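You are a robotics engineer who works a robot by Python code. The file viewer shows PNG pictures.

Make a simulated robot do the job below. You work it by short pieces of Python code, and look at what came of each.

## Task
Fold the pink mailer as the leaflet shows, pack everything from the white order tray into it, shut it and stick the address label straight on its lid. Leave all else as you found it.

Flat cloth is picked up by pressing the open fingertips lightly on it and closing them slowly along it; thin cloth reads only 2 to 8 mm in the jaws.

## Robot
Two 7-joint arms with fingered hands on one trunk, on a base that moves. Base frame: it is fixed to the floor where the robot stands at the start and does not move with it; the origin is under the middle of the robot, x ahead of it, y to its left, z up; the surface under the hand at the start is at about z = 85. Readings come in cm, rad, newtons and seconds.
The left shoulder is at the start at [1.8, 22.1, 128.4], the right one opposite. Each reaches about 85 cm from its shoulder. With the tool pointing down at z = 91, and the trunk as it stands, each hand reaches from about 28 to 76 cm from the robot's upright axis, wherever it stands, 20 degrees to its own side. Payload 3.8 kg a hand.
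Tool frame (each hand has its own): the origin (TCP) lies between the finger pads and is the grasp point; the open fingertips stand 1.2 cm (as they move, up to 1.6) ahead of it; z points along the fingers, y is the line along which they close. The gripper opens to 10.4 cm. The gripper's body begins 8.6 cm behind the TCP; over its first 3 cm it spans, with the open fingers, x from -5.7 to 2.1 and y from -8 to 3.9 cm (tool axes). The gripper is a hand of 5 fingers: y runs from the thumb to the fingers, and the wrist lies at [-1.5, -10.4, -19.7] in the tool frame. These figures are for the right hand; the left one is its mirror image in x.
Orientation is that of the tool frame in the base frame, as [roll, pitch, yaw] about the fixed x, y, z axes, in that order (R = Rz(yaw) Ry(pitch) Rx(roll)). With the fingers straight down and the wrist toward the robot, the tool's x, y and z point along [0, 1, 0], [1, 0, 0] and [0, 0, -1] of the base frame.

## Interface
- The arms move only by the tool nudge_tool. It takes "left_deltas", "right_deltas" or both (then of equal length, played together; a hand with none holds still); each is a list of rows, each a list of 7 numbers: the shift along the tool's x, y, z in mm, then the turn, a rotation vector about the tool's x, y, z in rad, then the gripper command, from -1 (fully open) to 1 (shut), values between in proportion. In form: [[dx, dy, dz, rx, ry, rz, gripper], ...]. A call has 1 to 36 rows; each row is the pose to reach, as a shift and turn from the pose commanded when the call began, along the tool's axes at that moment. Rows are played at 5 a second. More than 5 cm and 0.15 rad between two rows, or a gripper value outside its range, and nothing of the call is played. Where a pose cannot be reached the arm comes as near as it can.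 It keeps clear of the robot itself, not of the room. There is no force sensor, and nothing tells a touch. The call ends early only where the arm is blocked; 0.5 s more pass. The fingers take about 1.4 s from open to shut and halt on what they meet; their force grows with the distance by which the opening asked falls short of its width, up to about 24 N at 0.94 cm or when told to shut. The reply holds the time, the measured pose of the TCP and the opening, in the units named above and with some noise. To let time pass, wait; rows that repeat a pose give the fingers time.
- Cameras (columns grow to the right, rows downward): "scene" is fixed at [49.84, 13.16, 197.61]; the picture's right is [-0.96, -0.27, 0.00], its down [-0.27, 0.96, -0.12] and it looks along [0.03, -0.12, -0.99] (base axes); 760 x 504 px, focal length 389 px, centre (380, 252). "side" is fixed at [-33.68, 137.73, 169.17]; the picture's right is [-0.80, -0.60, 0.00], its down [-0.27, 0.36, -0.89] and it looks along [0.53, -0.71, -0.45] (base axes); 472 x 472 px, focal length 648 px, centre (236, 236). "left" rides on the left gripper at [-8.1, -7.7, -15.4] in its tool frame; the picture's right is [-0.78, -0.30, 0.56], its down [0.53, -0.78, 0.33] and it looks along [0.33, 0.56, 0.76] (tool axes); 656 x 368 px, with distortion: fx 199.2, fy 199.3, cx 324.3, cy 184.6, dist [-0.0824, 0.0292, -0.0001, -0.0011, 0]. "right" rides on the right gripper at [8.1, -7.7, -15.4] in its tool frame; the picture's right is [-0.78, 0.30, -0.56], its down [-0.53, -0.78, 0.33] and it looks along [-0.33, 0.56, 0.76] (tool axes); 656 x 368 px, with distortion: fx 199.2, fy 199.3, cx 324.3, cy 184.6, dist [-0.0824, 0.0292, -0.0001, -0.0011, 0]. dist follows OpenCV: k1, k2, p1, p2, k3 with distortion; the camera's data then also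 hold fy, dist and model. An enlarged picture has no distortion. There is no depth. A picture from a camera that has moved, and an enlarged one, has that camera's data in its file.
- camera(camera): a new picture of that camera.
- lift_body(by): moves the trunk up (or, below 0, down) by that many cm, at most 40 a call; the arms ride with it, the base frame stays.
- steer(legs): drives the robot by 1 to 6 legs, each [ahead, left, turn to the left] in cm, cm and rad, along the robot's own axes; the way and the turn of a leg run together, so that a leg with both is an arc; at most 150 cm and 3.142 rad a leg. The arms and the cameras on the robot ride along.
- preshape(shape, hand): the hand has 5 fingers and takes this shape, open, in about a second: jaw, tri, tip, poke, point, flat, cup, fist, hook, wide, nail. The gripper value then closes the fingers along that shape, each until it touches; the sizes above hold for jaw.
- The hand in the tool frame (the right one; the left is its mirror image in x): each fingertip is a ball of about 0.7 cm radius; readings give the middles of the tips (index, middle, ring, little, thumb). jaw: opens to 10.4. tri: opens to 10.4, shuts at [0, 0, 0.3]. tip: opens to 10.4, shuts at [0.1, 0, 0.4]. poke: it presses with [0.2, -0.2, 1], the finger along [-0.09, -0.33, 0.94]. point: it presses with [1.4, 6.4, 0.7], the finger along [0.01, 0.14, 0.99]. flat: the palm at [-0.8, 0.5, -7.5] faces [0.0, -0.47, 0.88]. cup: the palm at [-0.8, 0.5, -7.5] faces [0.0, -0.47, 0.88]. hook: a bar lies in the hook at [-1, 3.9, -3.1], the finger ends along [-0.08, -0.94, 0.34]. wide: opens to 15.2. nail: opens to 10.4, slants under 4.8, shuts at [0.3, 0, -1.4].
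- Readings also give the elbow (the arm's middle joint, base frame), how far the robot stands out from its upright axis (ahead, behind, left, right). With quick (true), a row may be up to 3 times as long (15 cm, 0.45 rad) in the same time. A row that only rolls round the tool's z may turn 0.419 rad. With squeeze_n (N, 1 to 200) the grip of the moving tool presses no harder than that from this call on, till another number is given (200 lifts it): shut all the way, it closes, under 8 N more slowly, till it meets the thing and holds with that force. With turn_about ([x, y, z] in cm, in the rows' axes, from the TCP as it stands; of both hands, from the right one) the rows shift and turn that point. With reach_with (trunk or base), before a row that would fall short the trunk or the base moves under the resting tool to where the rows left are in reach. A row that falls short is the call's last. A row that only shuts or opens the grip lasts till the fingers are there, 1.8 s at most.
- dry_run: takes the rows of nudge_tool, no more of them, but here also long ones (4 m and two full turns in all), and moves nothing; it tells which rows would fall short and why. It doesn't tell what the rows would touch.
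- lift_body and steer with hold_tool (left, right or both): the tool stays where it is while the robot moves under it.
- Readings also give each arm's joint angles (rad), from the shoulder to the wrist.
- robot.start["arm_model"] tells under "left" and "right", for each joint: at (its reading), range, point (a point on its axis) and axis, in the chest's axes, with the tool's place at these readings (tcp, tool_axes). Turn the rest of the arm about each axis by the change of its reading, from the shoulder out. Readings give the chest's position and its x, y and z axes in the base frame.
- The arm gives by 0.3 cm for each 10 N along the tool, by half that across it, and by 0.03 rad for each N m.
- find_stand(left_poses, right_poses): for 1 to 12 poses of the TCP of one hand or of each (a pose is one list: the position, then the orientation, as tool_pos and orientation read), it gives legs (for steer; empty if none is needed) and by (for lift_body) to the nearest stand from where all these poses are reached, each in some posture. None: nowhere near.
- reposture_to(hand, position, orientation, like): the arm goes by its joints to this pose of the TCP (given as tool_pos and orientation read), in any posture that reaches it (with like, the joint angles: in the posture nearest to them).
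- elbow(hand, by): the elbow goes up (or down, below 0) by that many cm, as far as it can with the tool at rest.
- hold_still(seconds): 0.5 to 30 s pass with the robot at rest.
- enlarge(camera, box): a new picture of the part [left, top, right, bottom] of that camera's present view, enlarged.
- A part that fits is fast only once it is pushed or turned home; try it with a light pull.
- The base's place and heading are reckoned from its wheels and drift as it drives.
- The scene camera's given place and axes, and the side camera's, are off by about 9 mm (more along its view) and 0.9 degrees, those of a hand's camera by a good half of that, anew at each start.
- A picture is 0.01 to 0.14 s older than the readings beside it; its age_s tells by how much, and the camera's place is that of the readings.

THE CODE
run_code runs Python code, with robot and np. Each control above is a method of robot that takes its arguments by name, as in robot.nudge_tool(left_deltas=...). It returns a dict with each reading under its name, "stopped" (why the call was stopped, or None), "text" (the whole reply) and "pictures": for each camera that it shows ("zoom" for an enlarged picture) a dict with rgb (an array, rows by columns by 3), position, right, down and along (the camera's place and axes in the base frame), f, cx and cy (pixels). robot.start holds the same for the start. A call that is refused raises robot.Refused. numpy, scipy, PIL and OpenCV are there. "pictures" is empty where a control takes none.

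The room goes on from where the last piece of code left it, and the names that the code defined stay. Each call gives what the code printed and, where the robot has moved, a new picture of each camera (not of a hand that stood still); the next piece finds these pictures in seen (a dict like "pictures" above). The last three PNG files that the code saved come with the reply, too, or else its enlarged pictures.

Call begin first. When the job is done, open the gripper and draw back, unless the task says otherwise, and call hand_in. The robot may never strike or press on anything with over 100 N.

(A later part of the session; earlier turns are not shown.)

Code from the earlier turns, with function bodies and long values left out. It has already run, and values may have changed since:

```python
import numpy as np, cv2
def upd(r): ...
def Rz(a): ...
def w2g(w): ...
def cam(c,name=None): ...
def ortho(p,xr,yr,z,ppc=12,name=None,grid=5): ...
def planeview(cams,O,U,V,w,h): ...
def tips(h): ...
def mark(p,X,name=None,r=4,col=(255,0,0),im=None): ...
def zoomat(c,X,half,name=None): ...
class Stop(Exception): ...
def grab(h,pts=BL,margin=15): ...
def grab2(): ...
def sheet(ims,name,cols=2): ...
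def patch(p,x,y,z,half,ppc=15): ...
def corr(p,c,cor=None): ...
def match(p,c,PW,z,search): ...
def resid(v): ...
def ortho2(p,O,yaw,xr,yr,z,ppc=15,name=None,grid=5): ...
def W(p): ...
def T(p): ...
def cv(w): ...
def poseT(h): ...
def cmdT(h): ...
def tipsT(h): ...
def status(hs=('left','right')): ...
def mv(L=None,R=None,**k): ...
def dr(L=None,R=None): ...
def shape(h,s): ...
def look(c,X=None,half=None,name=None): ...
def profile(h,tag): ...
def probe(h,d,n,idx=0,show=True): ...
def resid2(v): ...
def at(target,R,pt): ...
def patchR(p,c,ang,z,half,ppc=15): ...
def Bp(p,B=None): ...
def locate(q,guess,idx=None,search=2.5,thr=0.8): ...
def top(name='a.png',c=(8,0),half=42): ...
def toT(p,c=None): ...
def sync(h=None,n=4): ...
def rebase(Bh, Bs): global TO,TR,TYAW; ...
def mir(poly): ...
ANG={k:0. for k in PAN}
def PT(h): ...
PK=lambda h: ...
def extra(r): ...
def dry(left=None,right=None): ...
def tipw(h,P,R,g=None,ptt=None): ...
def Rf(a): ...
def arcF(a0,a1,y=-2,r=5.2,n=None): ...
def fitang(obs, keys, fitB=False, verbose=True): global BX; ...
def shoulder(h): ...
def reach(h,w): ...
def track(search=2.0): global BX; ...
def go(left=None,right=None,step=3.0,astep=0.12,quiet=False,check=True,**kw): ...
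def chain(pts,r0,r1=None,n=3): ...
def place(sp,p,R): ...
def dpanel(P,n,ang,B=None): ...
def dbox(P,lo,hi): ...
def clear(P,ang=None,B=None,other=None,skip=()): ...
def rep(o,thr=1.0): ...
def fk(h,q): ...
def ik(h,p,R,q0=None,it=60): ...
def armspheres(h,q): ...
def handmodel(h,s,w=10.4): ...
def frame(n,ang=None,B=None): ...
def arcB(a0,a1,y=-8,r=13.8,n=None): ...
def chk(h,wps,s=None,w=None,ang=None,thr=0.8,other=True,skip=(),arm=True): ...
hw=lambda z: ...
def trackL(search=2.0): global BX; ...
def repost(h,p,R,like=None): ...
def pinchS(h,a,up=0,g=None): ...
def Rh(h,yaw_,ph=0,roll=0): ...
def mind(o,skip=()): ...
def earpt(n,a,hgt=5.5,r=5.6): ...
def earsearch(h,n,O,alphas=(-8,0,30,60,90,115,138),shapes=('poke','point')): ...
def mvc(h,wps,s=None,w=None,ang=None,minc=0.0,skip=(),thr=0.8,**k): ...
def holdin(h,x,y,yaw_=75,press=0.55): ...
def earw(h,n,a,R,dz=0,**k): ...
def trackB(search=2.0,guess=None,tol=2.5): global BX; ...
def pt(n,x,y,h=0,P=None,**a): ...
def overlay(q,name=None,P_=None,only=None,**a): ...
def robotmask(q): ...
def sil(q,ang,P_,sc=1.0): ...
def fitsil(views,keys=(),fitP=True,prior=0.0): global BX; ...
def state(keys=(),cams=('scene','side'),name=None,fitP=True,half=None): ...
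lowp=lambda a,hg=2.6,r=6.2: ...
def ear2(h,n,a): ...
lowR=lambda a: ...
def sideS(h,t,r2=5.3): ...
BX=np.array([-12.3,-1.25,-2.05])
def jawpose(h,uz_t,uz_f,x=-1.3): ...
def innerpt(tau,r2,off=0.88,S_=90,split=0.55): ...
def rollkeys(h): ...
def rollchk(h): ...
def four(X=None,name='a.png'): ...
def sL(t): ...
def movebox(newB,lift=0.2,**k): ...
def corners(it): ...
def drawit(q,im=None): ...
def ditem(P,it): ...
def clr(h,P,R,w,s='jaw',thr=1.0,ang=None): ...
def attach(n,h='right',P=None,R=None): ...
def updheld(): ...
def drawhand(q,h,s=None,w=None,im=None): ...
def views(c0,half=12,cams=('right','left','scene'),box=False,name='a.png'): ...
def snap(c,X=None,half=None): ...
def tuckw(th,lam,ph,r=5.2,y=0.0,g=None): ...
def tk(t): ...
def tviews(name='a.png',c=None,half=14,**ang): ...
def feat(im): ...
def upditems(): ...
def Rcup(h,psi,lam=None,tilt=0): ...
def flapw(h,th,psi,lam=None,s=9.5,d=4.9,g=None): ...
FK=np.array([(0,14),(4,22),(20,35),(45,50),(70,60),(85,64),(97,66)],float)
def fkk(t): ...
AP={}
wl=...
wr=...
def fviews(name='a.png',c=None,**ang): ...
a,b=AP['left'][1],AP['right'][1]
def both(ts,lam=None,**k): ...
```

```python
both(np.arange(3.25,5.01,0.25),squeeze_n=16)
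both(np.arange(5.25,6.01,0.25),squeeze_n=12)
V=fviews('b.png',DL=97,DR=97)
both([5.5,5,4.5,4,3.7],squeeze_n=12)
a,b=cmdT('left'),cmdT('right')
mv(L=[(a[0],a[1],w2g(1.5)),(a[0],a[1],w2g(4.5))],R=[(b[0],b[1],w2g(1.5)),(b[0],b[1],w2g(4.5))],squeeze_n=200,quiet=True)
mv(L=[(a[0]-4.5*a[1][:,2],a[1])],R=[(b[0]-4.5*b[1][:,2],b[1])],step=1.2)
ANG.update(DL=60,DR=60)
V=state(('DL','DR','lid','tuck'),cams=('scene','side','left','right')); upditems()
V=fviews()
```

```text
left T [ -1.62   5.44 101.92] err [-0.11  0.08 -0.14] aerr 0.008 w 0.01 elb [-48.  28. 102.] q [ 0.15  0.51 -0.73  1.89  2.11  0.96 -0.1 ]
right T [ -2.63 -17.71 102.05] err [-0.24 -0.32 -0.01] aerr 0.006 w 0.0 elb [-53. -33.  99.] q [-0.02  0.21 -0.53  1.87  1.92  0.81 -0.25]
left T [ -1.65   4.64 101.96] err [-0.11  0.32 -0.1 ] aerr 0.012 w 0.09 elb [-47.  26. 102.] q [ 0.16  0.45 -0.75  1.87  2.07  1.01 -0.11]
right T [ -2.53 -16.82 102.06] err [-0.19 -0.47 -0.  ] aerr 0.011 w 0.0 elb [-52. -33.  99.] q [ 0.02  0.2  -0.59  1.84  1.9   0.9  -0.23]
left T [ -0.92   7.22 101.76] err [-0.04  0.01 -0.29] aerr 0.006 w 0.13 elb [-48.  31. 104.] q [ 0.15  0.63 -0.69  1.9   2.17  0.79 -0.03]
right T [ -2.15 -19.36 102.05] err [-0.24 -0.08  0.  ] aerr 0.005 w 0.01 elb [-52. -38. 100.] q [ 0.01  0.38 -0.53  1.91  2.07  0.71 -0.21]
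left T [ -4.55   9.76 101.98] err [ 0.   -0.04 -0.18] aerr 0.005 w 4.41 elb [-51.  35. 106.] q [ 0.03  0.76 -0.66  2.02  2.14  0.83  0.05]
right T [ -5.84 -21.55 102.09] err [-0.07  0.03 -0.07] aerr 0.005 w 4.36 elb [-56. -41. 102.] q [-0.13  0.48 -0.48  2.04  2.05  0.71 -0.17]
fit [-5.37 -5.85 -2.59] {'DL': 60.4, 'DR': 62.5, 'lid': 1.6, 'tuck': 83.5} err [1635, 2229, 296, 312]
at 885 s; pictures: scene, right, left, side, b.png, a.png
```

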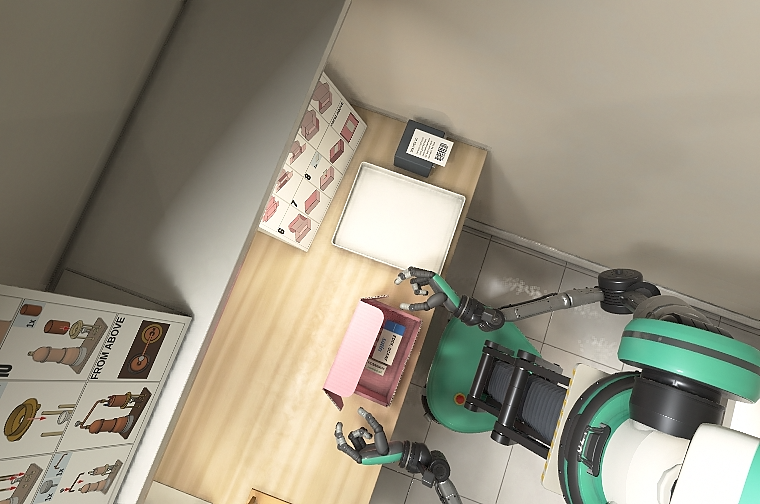

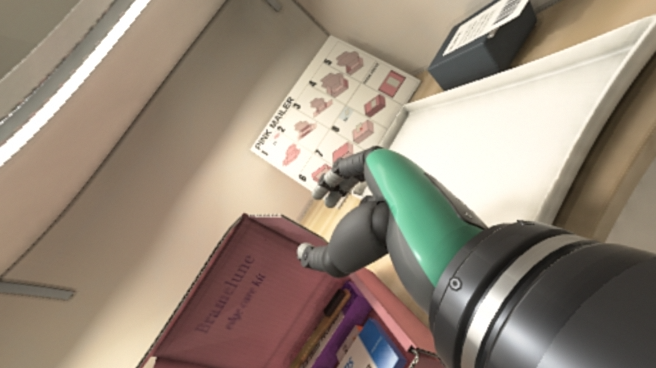

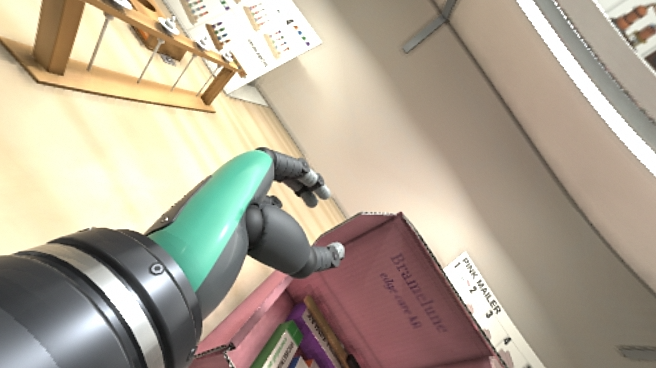

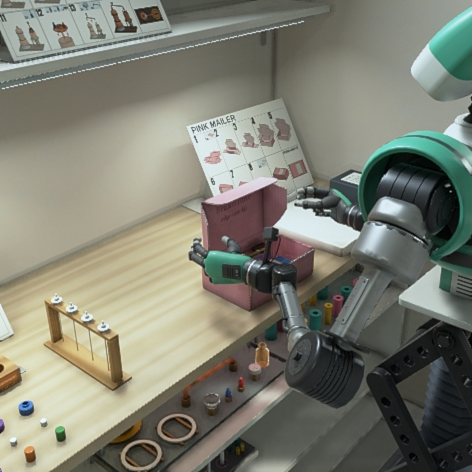

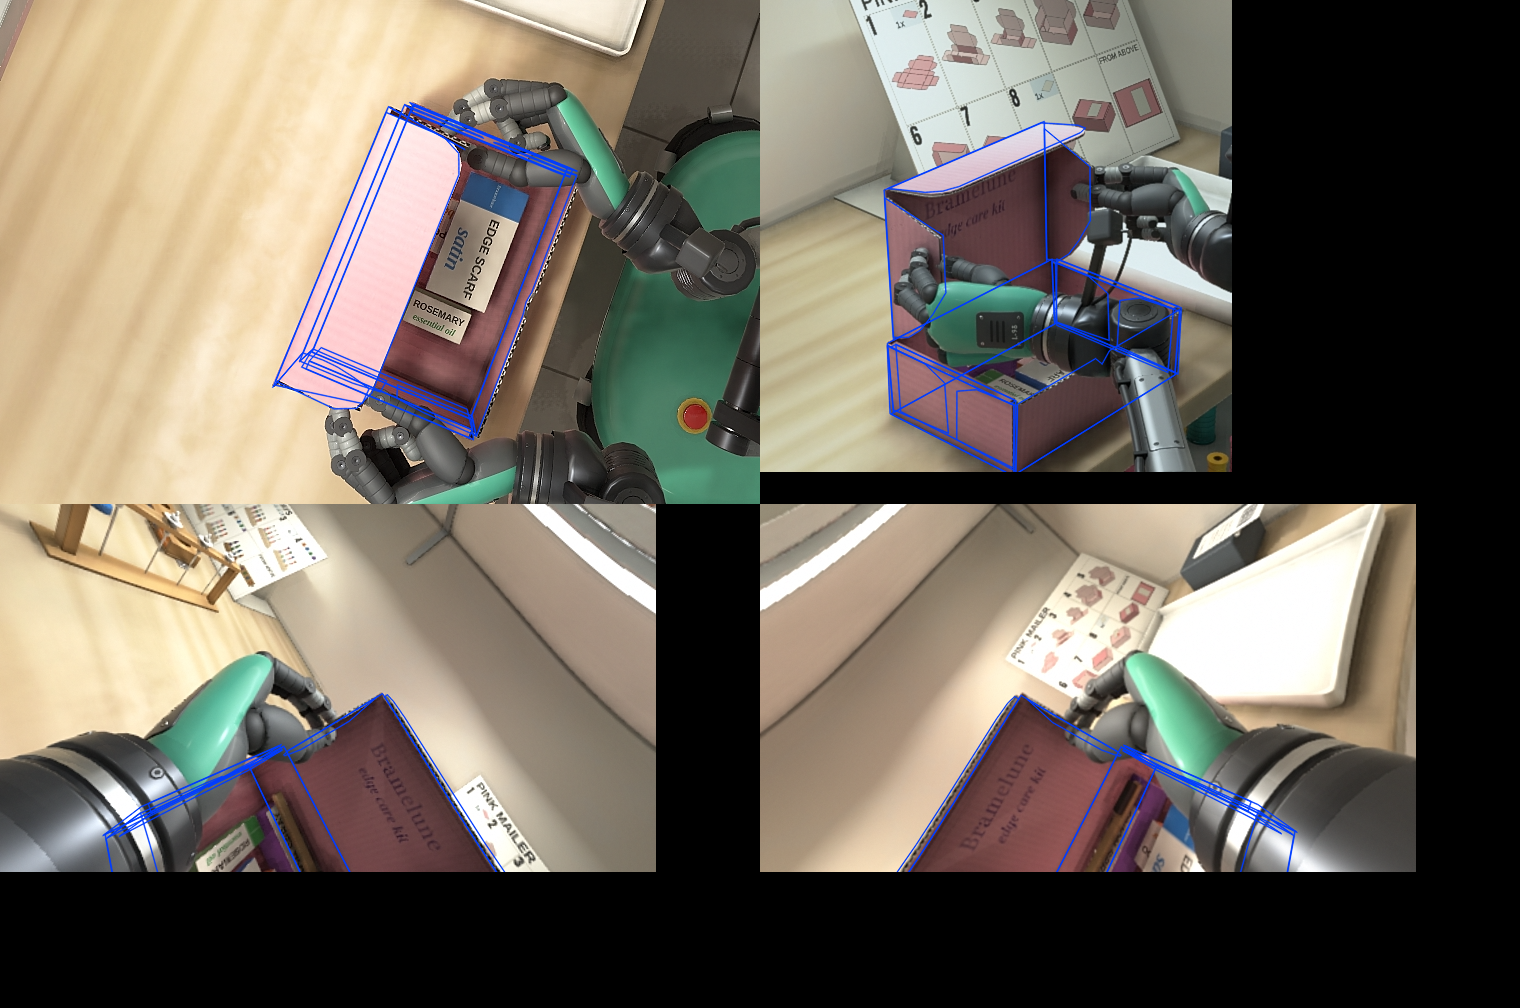

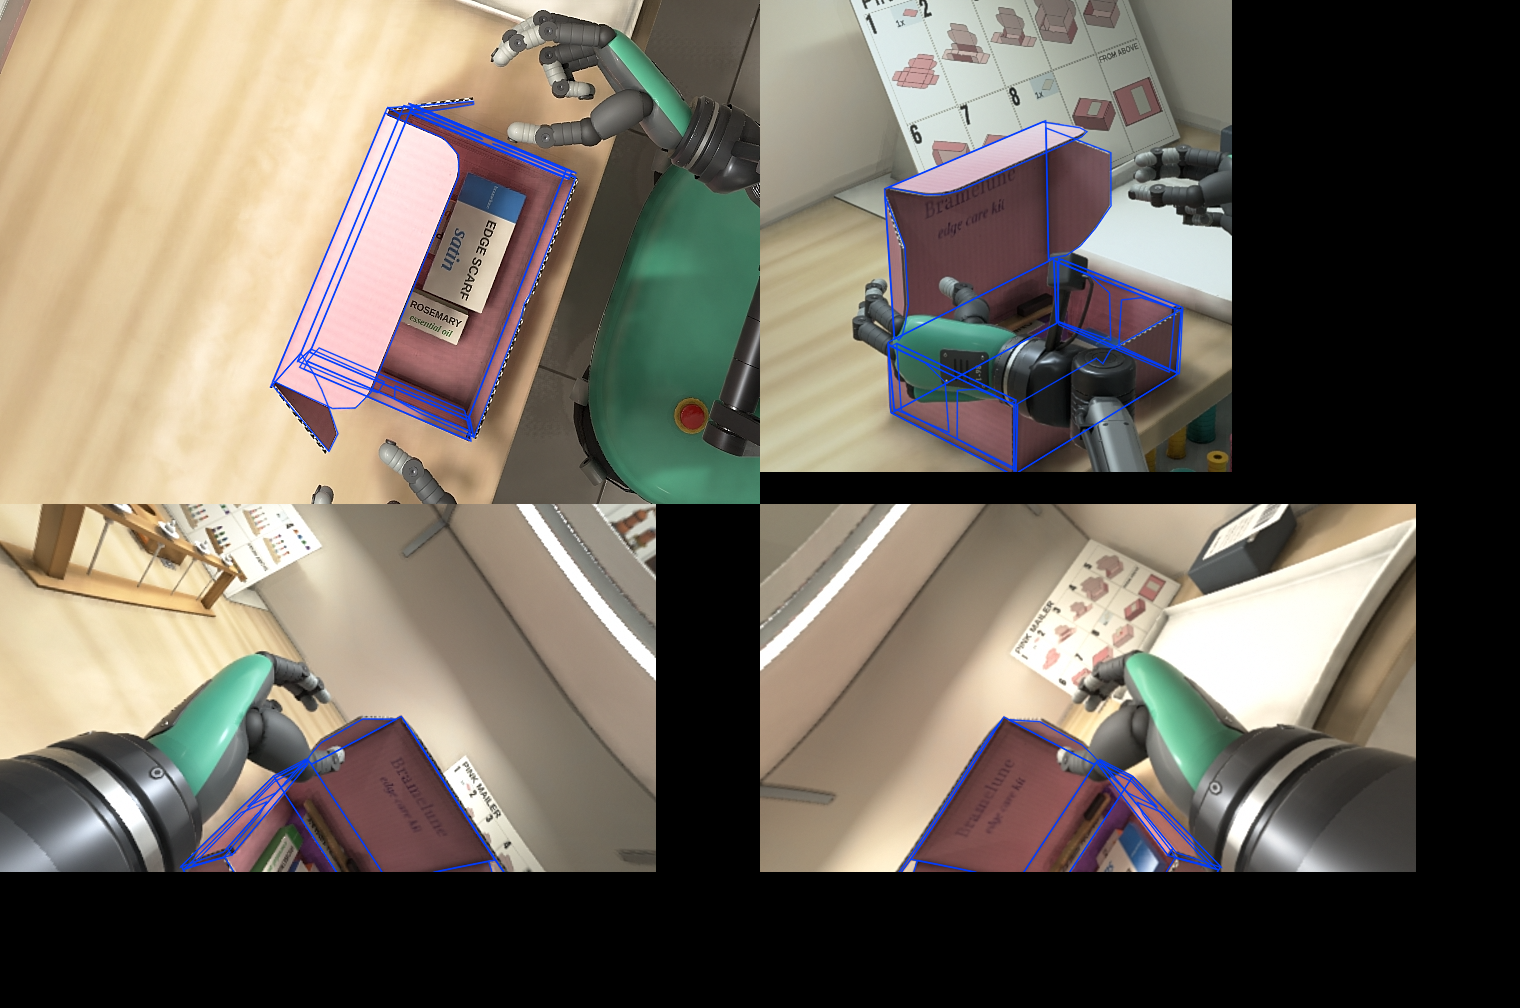

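```python
status(); print(BX,{k:round(v,1) for k,v in ANG.items()})
ANG.update(tuck=80,DL=60,DR=60)
def vhold(h,lam,th,psi=-25,s=11.0,d=4.6,gap=0.0,out=0.0):
    k='DR' if h=='right' else 'DL'; sy=-1 if h=='right' else 1; A_={k:th,'lid':lam}
    R=Rcup(h,psi,lam); Pt_=pt(k,15+s,sy*(10.8+d),-1.05-out,**A_)
    o=pt('lid',22,0,0,**A_); n=pt('lid',22,0,-1,**A_)-o
    D=(0.9+gap-(Pt_-o)@n)/(R[:,1]@n); Pf=Pt_+D*R[:,1]
    return (Pt_+Pf)/2-0.33*R[:,2],R,w2g(D-1.5)
for lam,th,psi,gap in((1.6,60,-28,0.5),(1.6,80,-26,0.3),(1.6,96,-24,0),(30,96,-26,0),(50,96,-28,0),(62,96,-30,0)):
    wl,wr=vhold('left',lam,th,psi,gap=gap),vhold('right',lam,th,psi,gap=gap); w=(1-wl[2])*5.2
    Pl,Pr=place(handmodel('left','jaw',w),*wl[:2]),place(handmodel('right','jaw',w),*wr[:2]); A_={'DL':th,'DR':th,'lid':lam}
    print(lam,th,round(w,1),wl[0].round(1),wr[0].round(1),reach('left',wl),reach('right',wr),rep(clear(Pl,A_),1.5),rep(clear(Pr,A_),1.5))
```

```text
left T [ -4.55   9.76 101.98] err [ 0.   -0.04 -0.18] aerr 0.005 w 4.41 elb [-51.  35. 106.] q [ 0.03  0.76 -0.66  2.02  2.14  0.83  0.05]
right T [ -5.84 -21.55 102.09] err [-0.07  0.03 -0.07] aerr 0.005 w 4.36 elb [-56. -41. 102.] q [-0.13  0.48 -0.48  2.04  2.05  0.71 -0.17]
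[-5.37 -5.85 -2.59] {'base': 0, 'F': 88.4, 'B': 86.4, 'FL': 90, 'FR': 90, 'BL': 90, 'BR': 90, 'lid': 1.6, 'DL': 60.4, 'DR': 62.5, 'tuck': 83.5, 'SL': 90, 'SR': 90, 'TL': 90, 'TR': 90, 'IL': 90, 'IR': 90}
1.6 60 4.0 [  2.9   6.8 103.4] [  1.7 -19.2 103.4] [64.4] [62.2] {'lid': (0.6, -4), 'DL': (0.25, -1)} {'lid': (0.6, -4), 'DR': (0.25, -1)}
1.6 80 4.7 [  2.3   5.4 103.4] [  1.2 -17.7 103.4] [62.9] [60.8] {'lid': (0.27, -4), 'DL': (0.27, -1)} {'lid': (0.27, -4), 'DR': (0.27, -1)}
1.6 96 4.6 [  1.9   4.3 103.5] [  0.9 -16.6 103.5] [61.6] [59.6] {'lid': (-0.02, -4), 'DL': (0.27, -1)} {'lid': (-0.02, -4), 'DR': (0.27, -1)}
30 96 4.7 [ -3.2   4.4 101.5] [ -4.1 -16.2 101.5] [59.5] [57.5] {'lid': (-0.03, -4), 'DL': (0.27, -1)} {'lid': (-0.03, -4), 'DR': (0.27, -1)}
50 96 4.8 [-5.9  4.4 98.7] [ -6.8 -16.   98.7] [59.2] [57.2] {'lid': (-0.03, -4), 'DL': (0.27, -1)} {'lid': (-0.03, -4), 'DR': (0.27, -1)}
62 96 4.9 [-7.   4.3 96.7] [ -7.9 -15.8  96.7] [59.3] [57.4] {'FL': (1.32, -1), 'lid': (-0.03, -4), 'DL': (0.27, -1), 'SL': (0.91, -6), 'TL': (0.89, -1), 'IL': (0.9, -1)} {'FR': (1.32, -1), 'lid': (-0.03, -4), 'DR': (0.27, -1), 'SR': (0.91, -6), 'TR': (0.89, -1), 'IR': (0.9, -1)}
at 885 s; pictures: none, as the robot has not moved
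```

```python
r=upd(robot.lift_body(by=-6,hold_tool='both')); print(r['stopped'],extra(r))
r=upd(robot.steer(legs=[[4,0,0]],hold_tool='both')); print(r['stopped'],extra(r)); sync(n=2); status()
print(shoulder('left'),shoulder('right'))
VA={}
for h,sy in(('left',1),('right',-1)):
    w=vhold(h,1.6,60,-28,gap=0.6,out=0.3)
    VA[h]=[(Bp([0,sy*19,103]),Rcup(h,35),w2g(5)),(Bp([5,sy*18.5,103.4]),Rcup(h,5)),(w[0]+Rz(BX[2])@[0,sy*3,0],Rcup(h,-22),w[2]),w]
    chk(h,VA[h],s='jaw',w=4.6,thr=3)
VK=np.array([(1.6,60,-28,0.5),(1.6,80,-26,0.3),(1.6,96,-24,0),(30,96,-26,0),(50,96,-28,0),(62,96,-30,0)],float)
def vk(h,t):
    k=[np.interp(t,np.arange(len(VK)),VK[:,j]) for j in range(4)]; return vhold(h,k[0],k[1],k[2],gap=k[3])
dr(L=VA['left']+[vk('left',t) for t in range(6)],R=VA['right']+[vk('right',t) for t in range(6)])
```

```text
None []
None []
left T [ -4.57   9.75 102.13] err [-0. -0.  0.] aerr 0.000 w 4.41 elb [-48.  38. 102.] q [-0.06  0.9  -0.58  2.33  2.26  0.96 -0.07]
right T [ -5.99 -21.6  102.23] err [-0. -0.  0.] aerr 0.000 w 4.36 elb [-54. -43.  97.] q [-0.22  0.57 -0.45  2.34  2.17  0.84 -0.33]
[-48.42  15.82 121.99] [-49.14 -28.39 121.99]
left 17 steps; reach 30.1 57.8 {'DL': (0.54, -1, 16), 'rack': (1.99, -79, 12), 'lid': (1.01, -4, 16)}
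right 17 steps; reach 29.4 55.5 {'DR': (0.54, -1, 16), 'lid': (1.01, -4, 16)}
15 rows: ['every row is in reach']
at 889 s; pictures: scene, side
```

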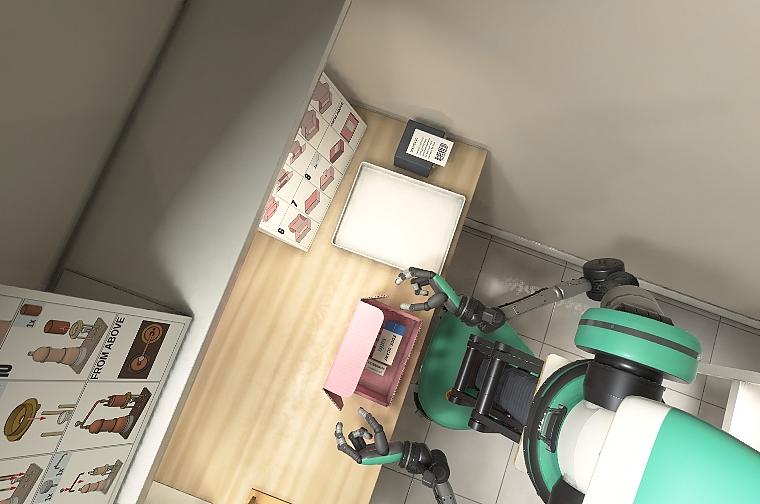

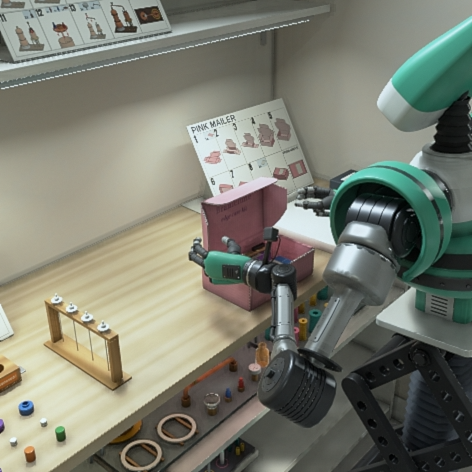

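```python
upd(robot.elbow(hand='left',by=-5)); sync('left',1); status(['left'])
for h,sy in(('left',1),('right',-1)):
    w=VA[h][3]
    VA[h]=[(Bp([0.5,sy*18,103]),Rcup(h,35),w2g(5)),(Bp([5,sy*17.2,103.4]),Rcup(h,8)),(w[0]+Rz(BX[2])@[0,sy*2.2,0],Rcup(h,-15),w[2]),w]
    chk(h,VA[h],s='jaw',w=4.6,thr=5)
mv(L=VA['left'][:2],R=VA['right'][:2],step=2,squeeze_n=200)
chk('left',VA['left'][2:],s='jaw',w=4.6,thr=6)
V=fviews()
```

```text
left T [ -4.66   9.8  102.03] err [0. 0. 0.] aerr 0.000 w 4.41 elb [-53.  32.  98.] q [-0.25  0.62 -0.35  2.33  2.26  0.73 -0.31]
left 17 steps; reach 30.1 57.8 {'DL': (0.54, -1, 16), 'lid': (1.01, -4, 16), 'rack': (3.51, -50, 13), 'tuck': (3.2, -5, 16)}
right 17 steps; reach 29.5 55.5 {'DR': (0.54, -1, 16), 'lid': (1.01, -4, 16), 'tuck': (3.2, -5, 16)}
left T [  0.54  11.09 103.29] err [ 0.13 -0.02 -0.11] aerr 0.003 w 4.92 elb [-44.  38. 104.] q [ 0.16  0.92 -0.27  1.77  2.41 -0.49  0.08]
right T [ -1.17 -23.36 103.12] err [-0.02 -0.1  -0.28] aerr 0.002 w 4.95 elb [-46. -52. 104.] q [ 0.1   0.94 -0.28  1.89  2.4  -0.34  0.08]
left 8 steps; reach 45.8 57.8 {'lid': (1.01, -4, 7), 'DL': (0.54, -1, 7), 'rack': (3.51, -50, 4), 'tuck': (3.2, -5, 7)}
at 894 s; pictures: scene, right, left, side, a.png
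```

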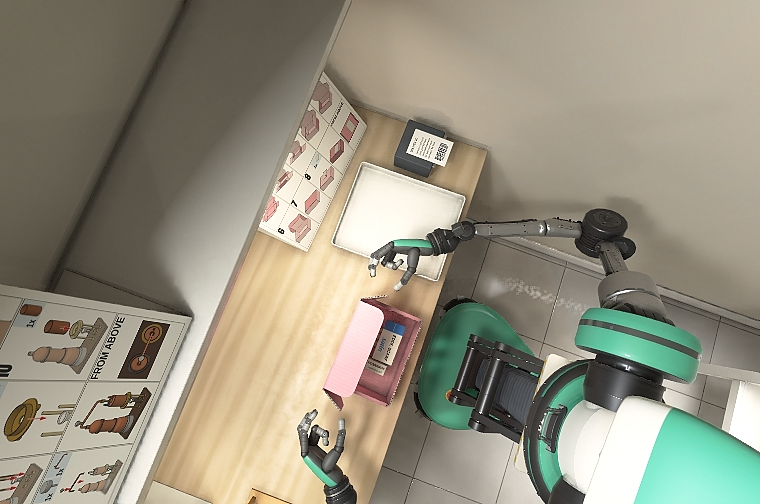

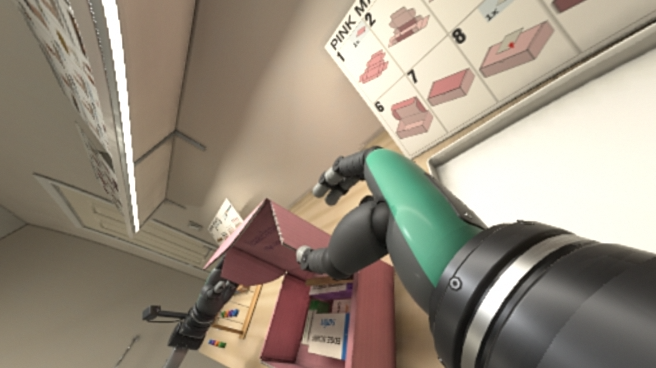

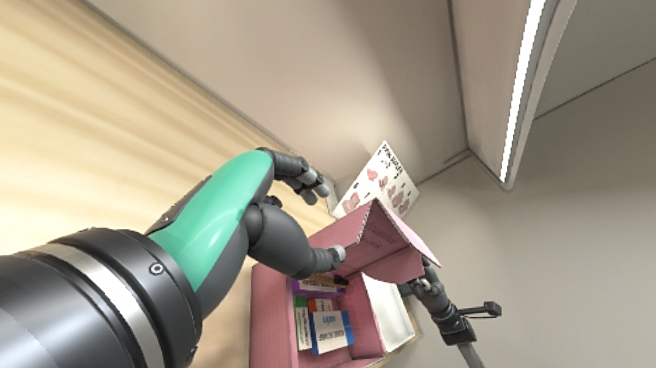

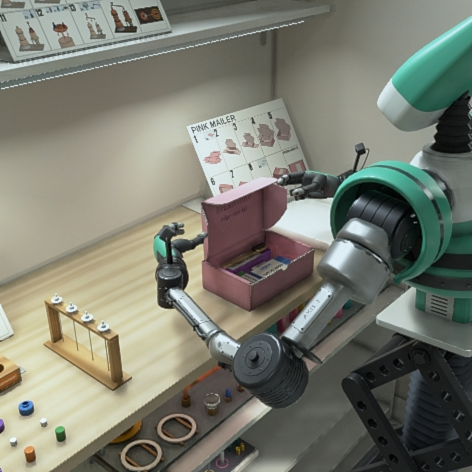

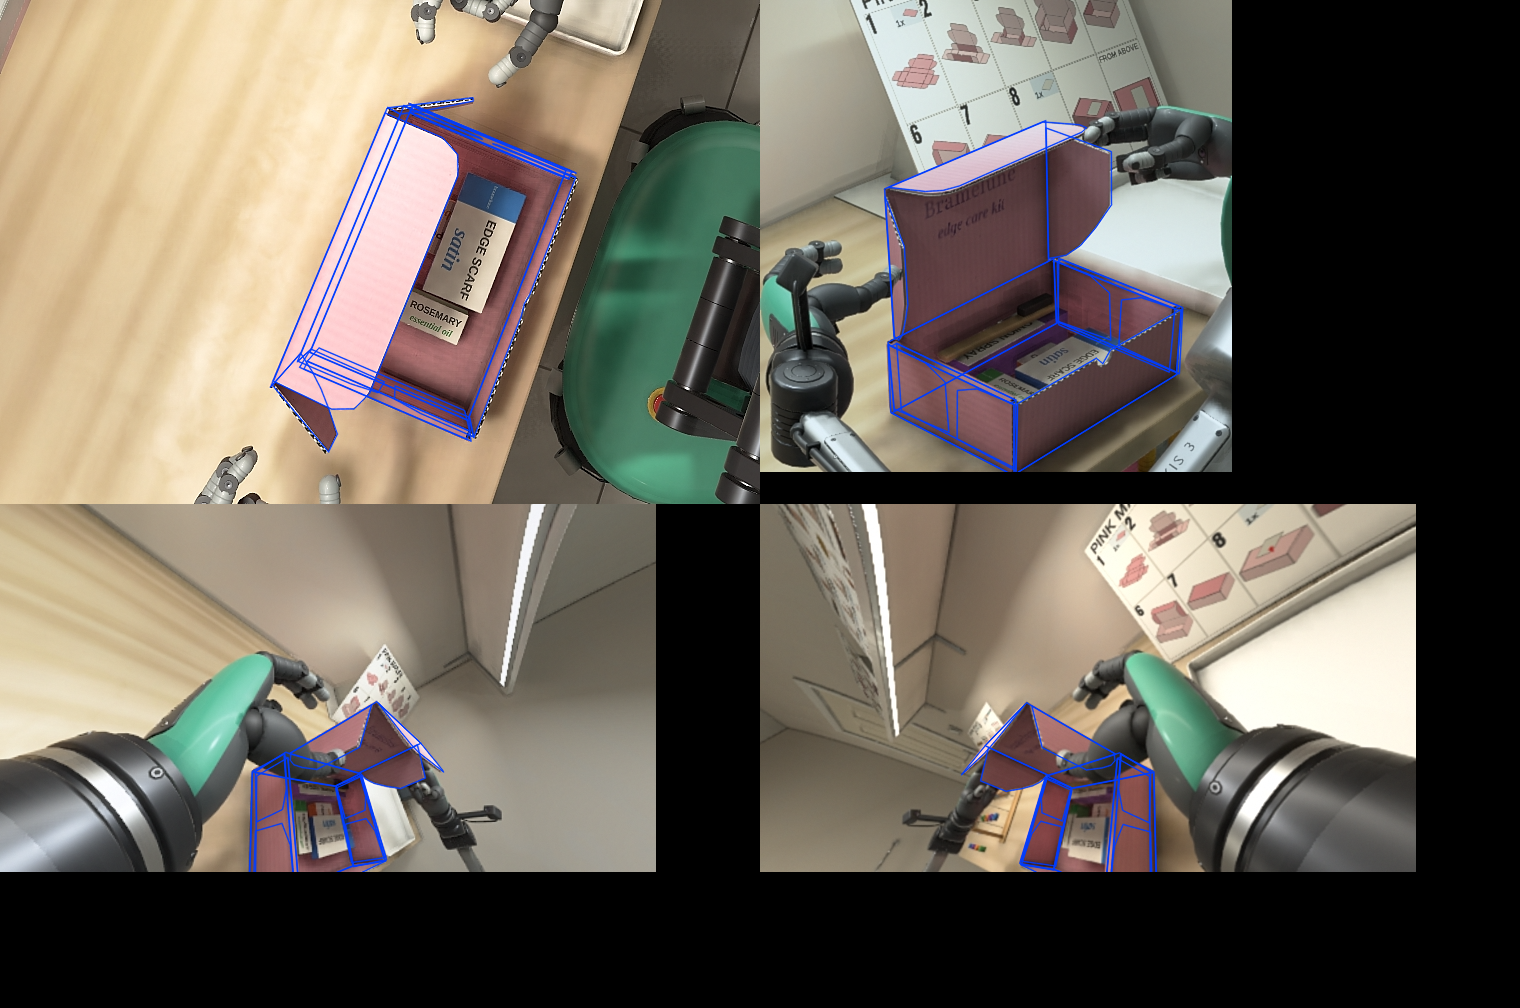

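```python
mv(L=VA['left'][2:],R=VA['right'][2:],step=1.2,astep=0.08,squeeze_n=200)
V=fviews('b.png')
def vboth(ts,step=0.5,**k): mv(L=[vk('left',t) for t in ts],R=[vk('right',t) for t in ts],step=step,astep=0.05,squeeze_n=200,**k)
vboth([0,0.5,1,1.5,2])
V=fviews(DL=96,DR=96)
```

```text
left T [  3.16   7.01 103.44] err [ 0.15 -0.06  0.01] aerr 0.003 w 3.93 elb [-29.  30. 106.] q [ 0.83  0.57 -0.56  0.96  2.34 -1.38 -0.01]
right T [  1.83 -19.58 103.29] err [ 0.01 -0.11 -0.14] aerr 0.005 w 3.93 elb [-32. -44. 104.] q [ 0.75  0.62 -0.58  1.14  2.38 -1.23  0.02]
left T [  2.06   4.41 103.41] err [ 0.18  0.15 -0.05] aerr 0.003 w 4.68 elb [-31.  31. 104.] q [ 0.72  0.61 -0.54  1.19  2.33 -1.2   0.05]
right T [  1.02 -16.65 103.36] err [ 0.08 -0.09 -0.1 ] aerr 0.005 w 4.7 elb [-34. -45. 104.] q [ 0.67  0.66 -0.59  1.32  2.38 -1.04  0.06]
at 898 s; pictures: scene, right, left, side, b.png, a.png
```

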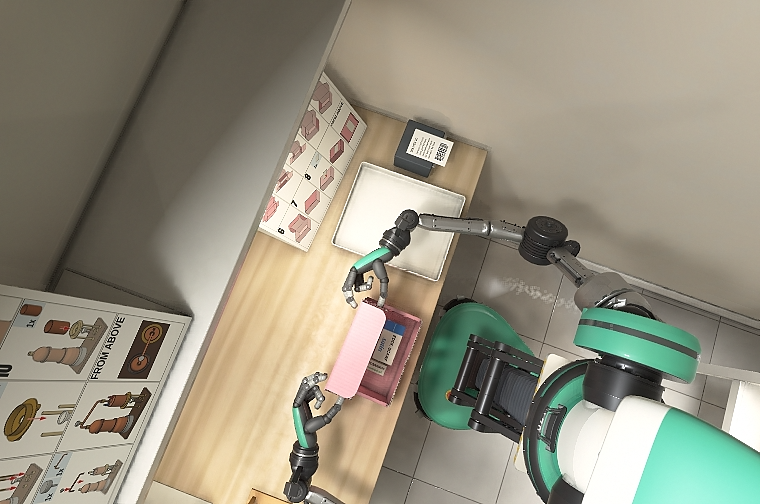

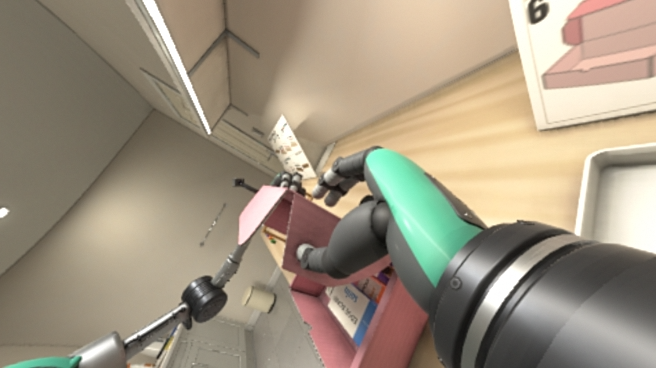

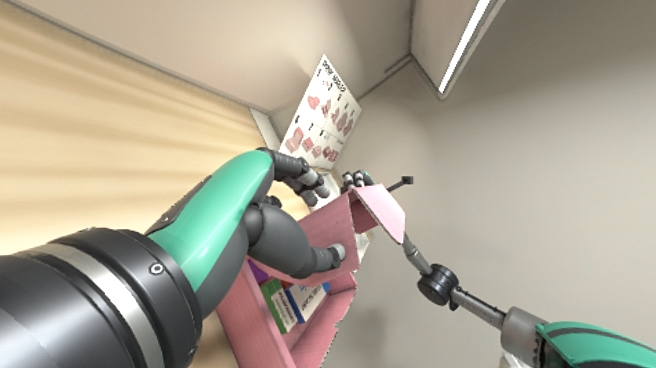

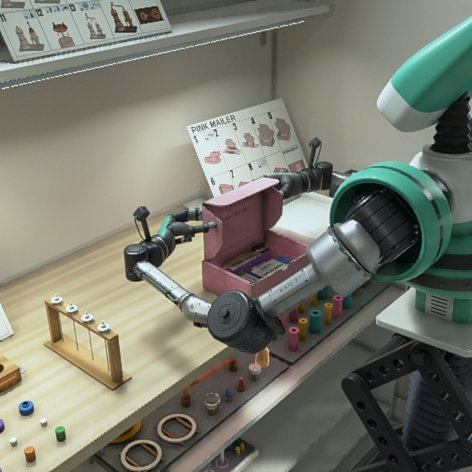

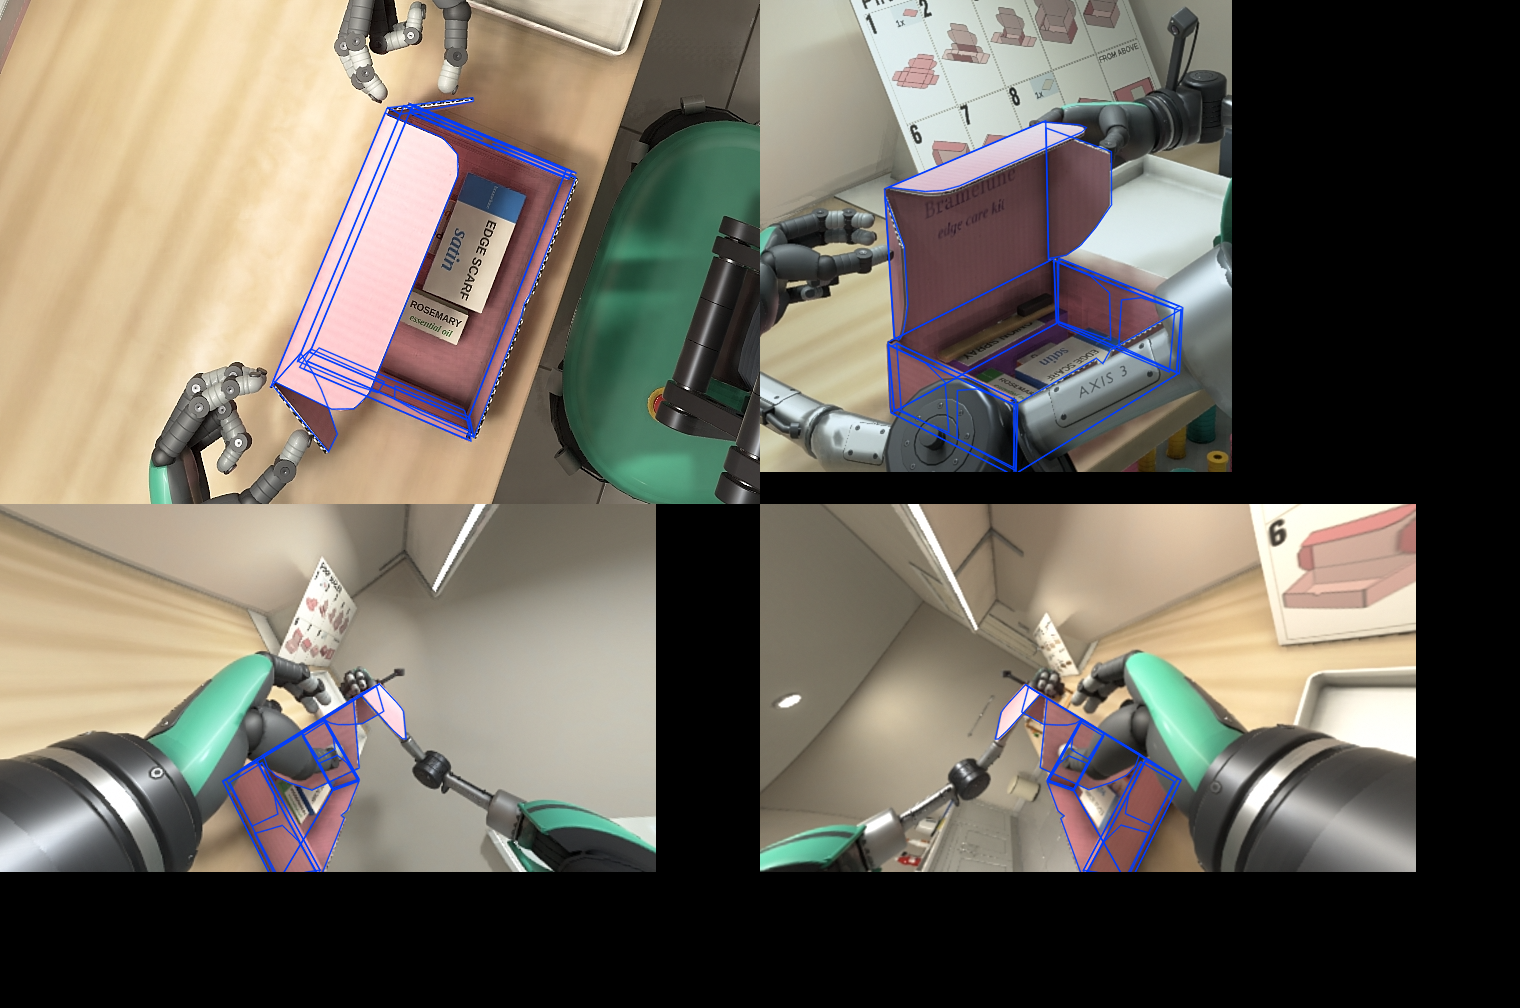

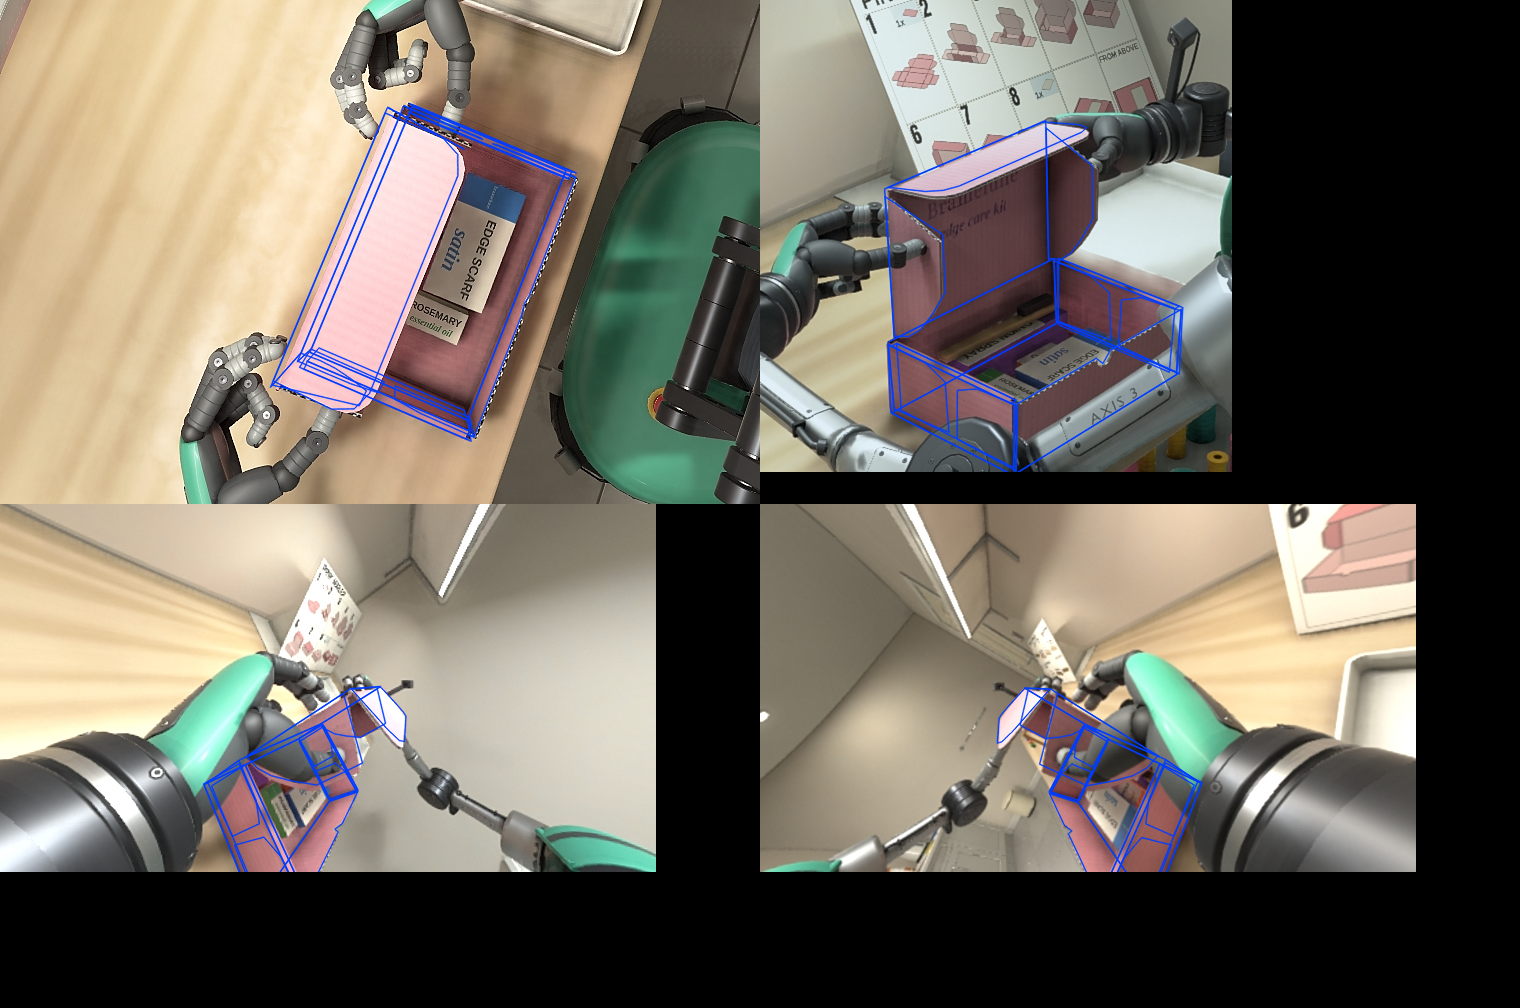

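```python
vboth(np.arange(2.1,3.01,0.1))
V=fviews(c=Bp([2,0,97]),DL=96,DR=96,lid=30)
a=look('scene',Bp([6,11,93]),7); b=look('scene',Bp([6,-11,93]),7); c=look('side',Bp([6,11,93]),6); d=look('side',Bp([6,-11,93]),6)
sheet([a,b,c,d],'b.png')
```

```text
left T [ -3.04   4.53 101.41] err [ 0.16  0.16 -0.07] aerr 0.003 w 4.68 elb [-35.  31. 101.] q [ 0.53  0.6  -0.4   1.33  2.34 -1.25 -0.45]
right T [ -4.   -16.48 101.31] err [ 0.13 -0.27 -0.17] aerr 0.006 w 4.75 elb [-38. -45. 101.] q [ 0.47  0.63 -0.42  1.45  2.36 -1.1  -0.45]
at 903 s; pictures: scene, right, left, side, a.png, b.png
```

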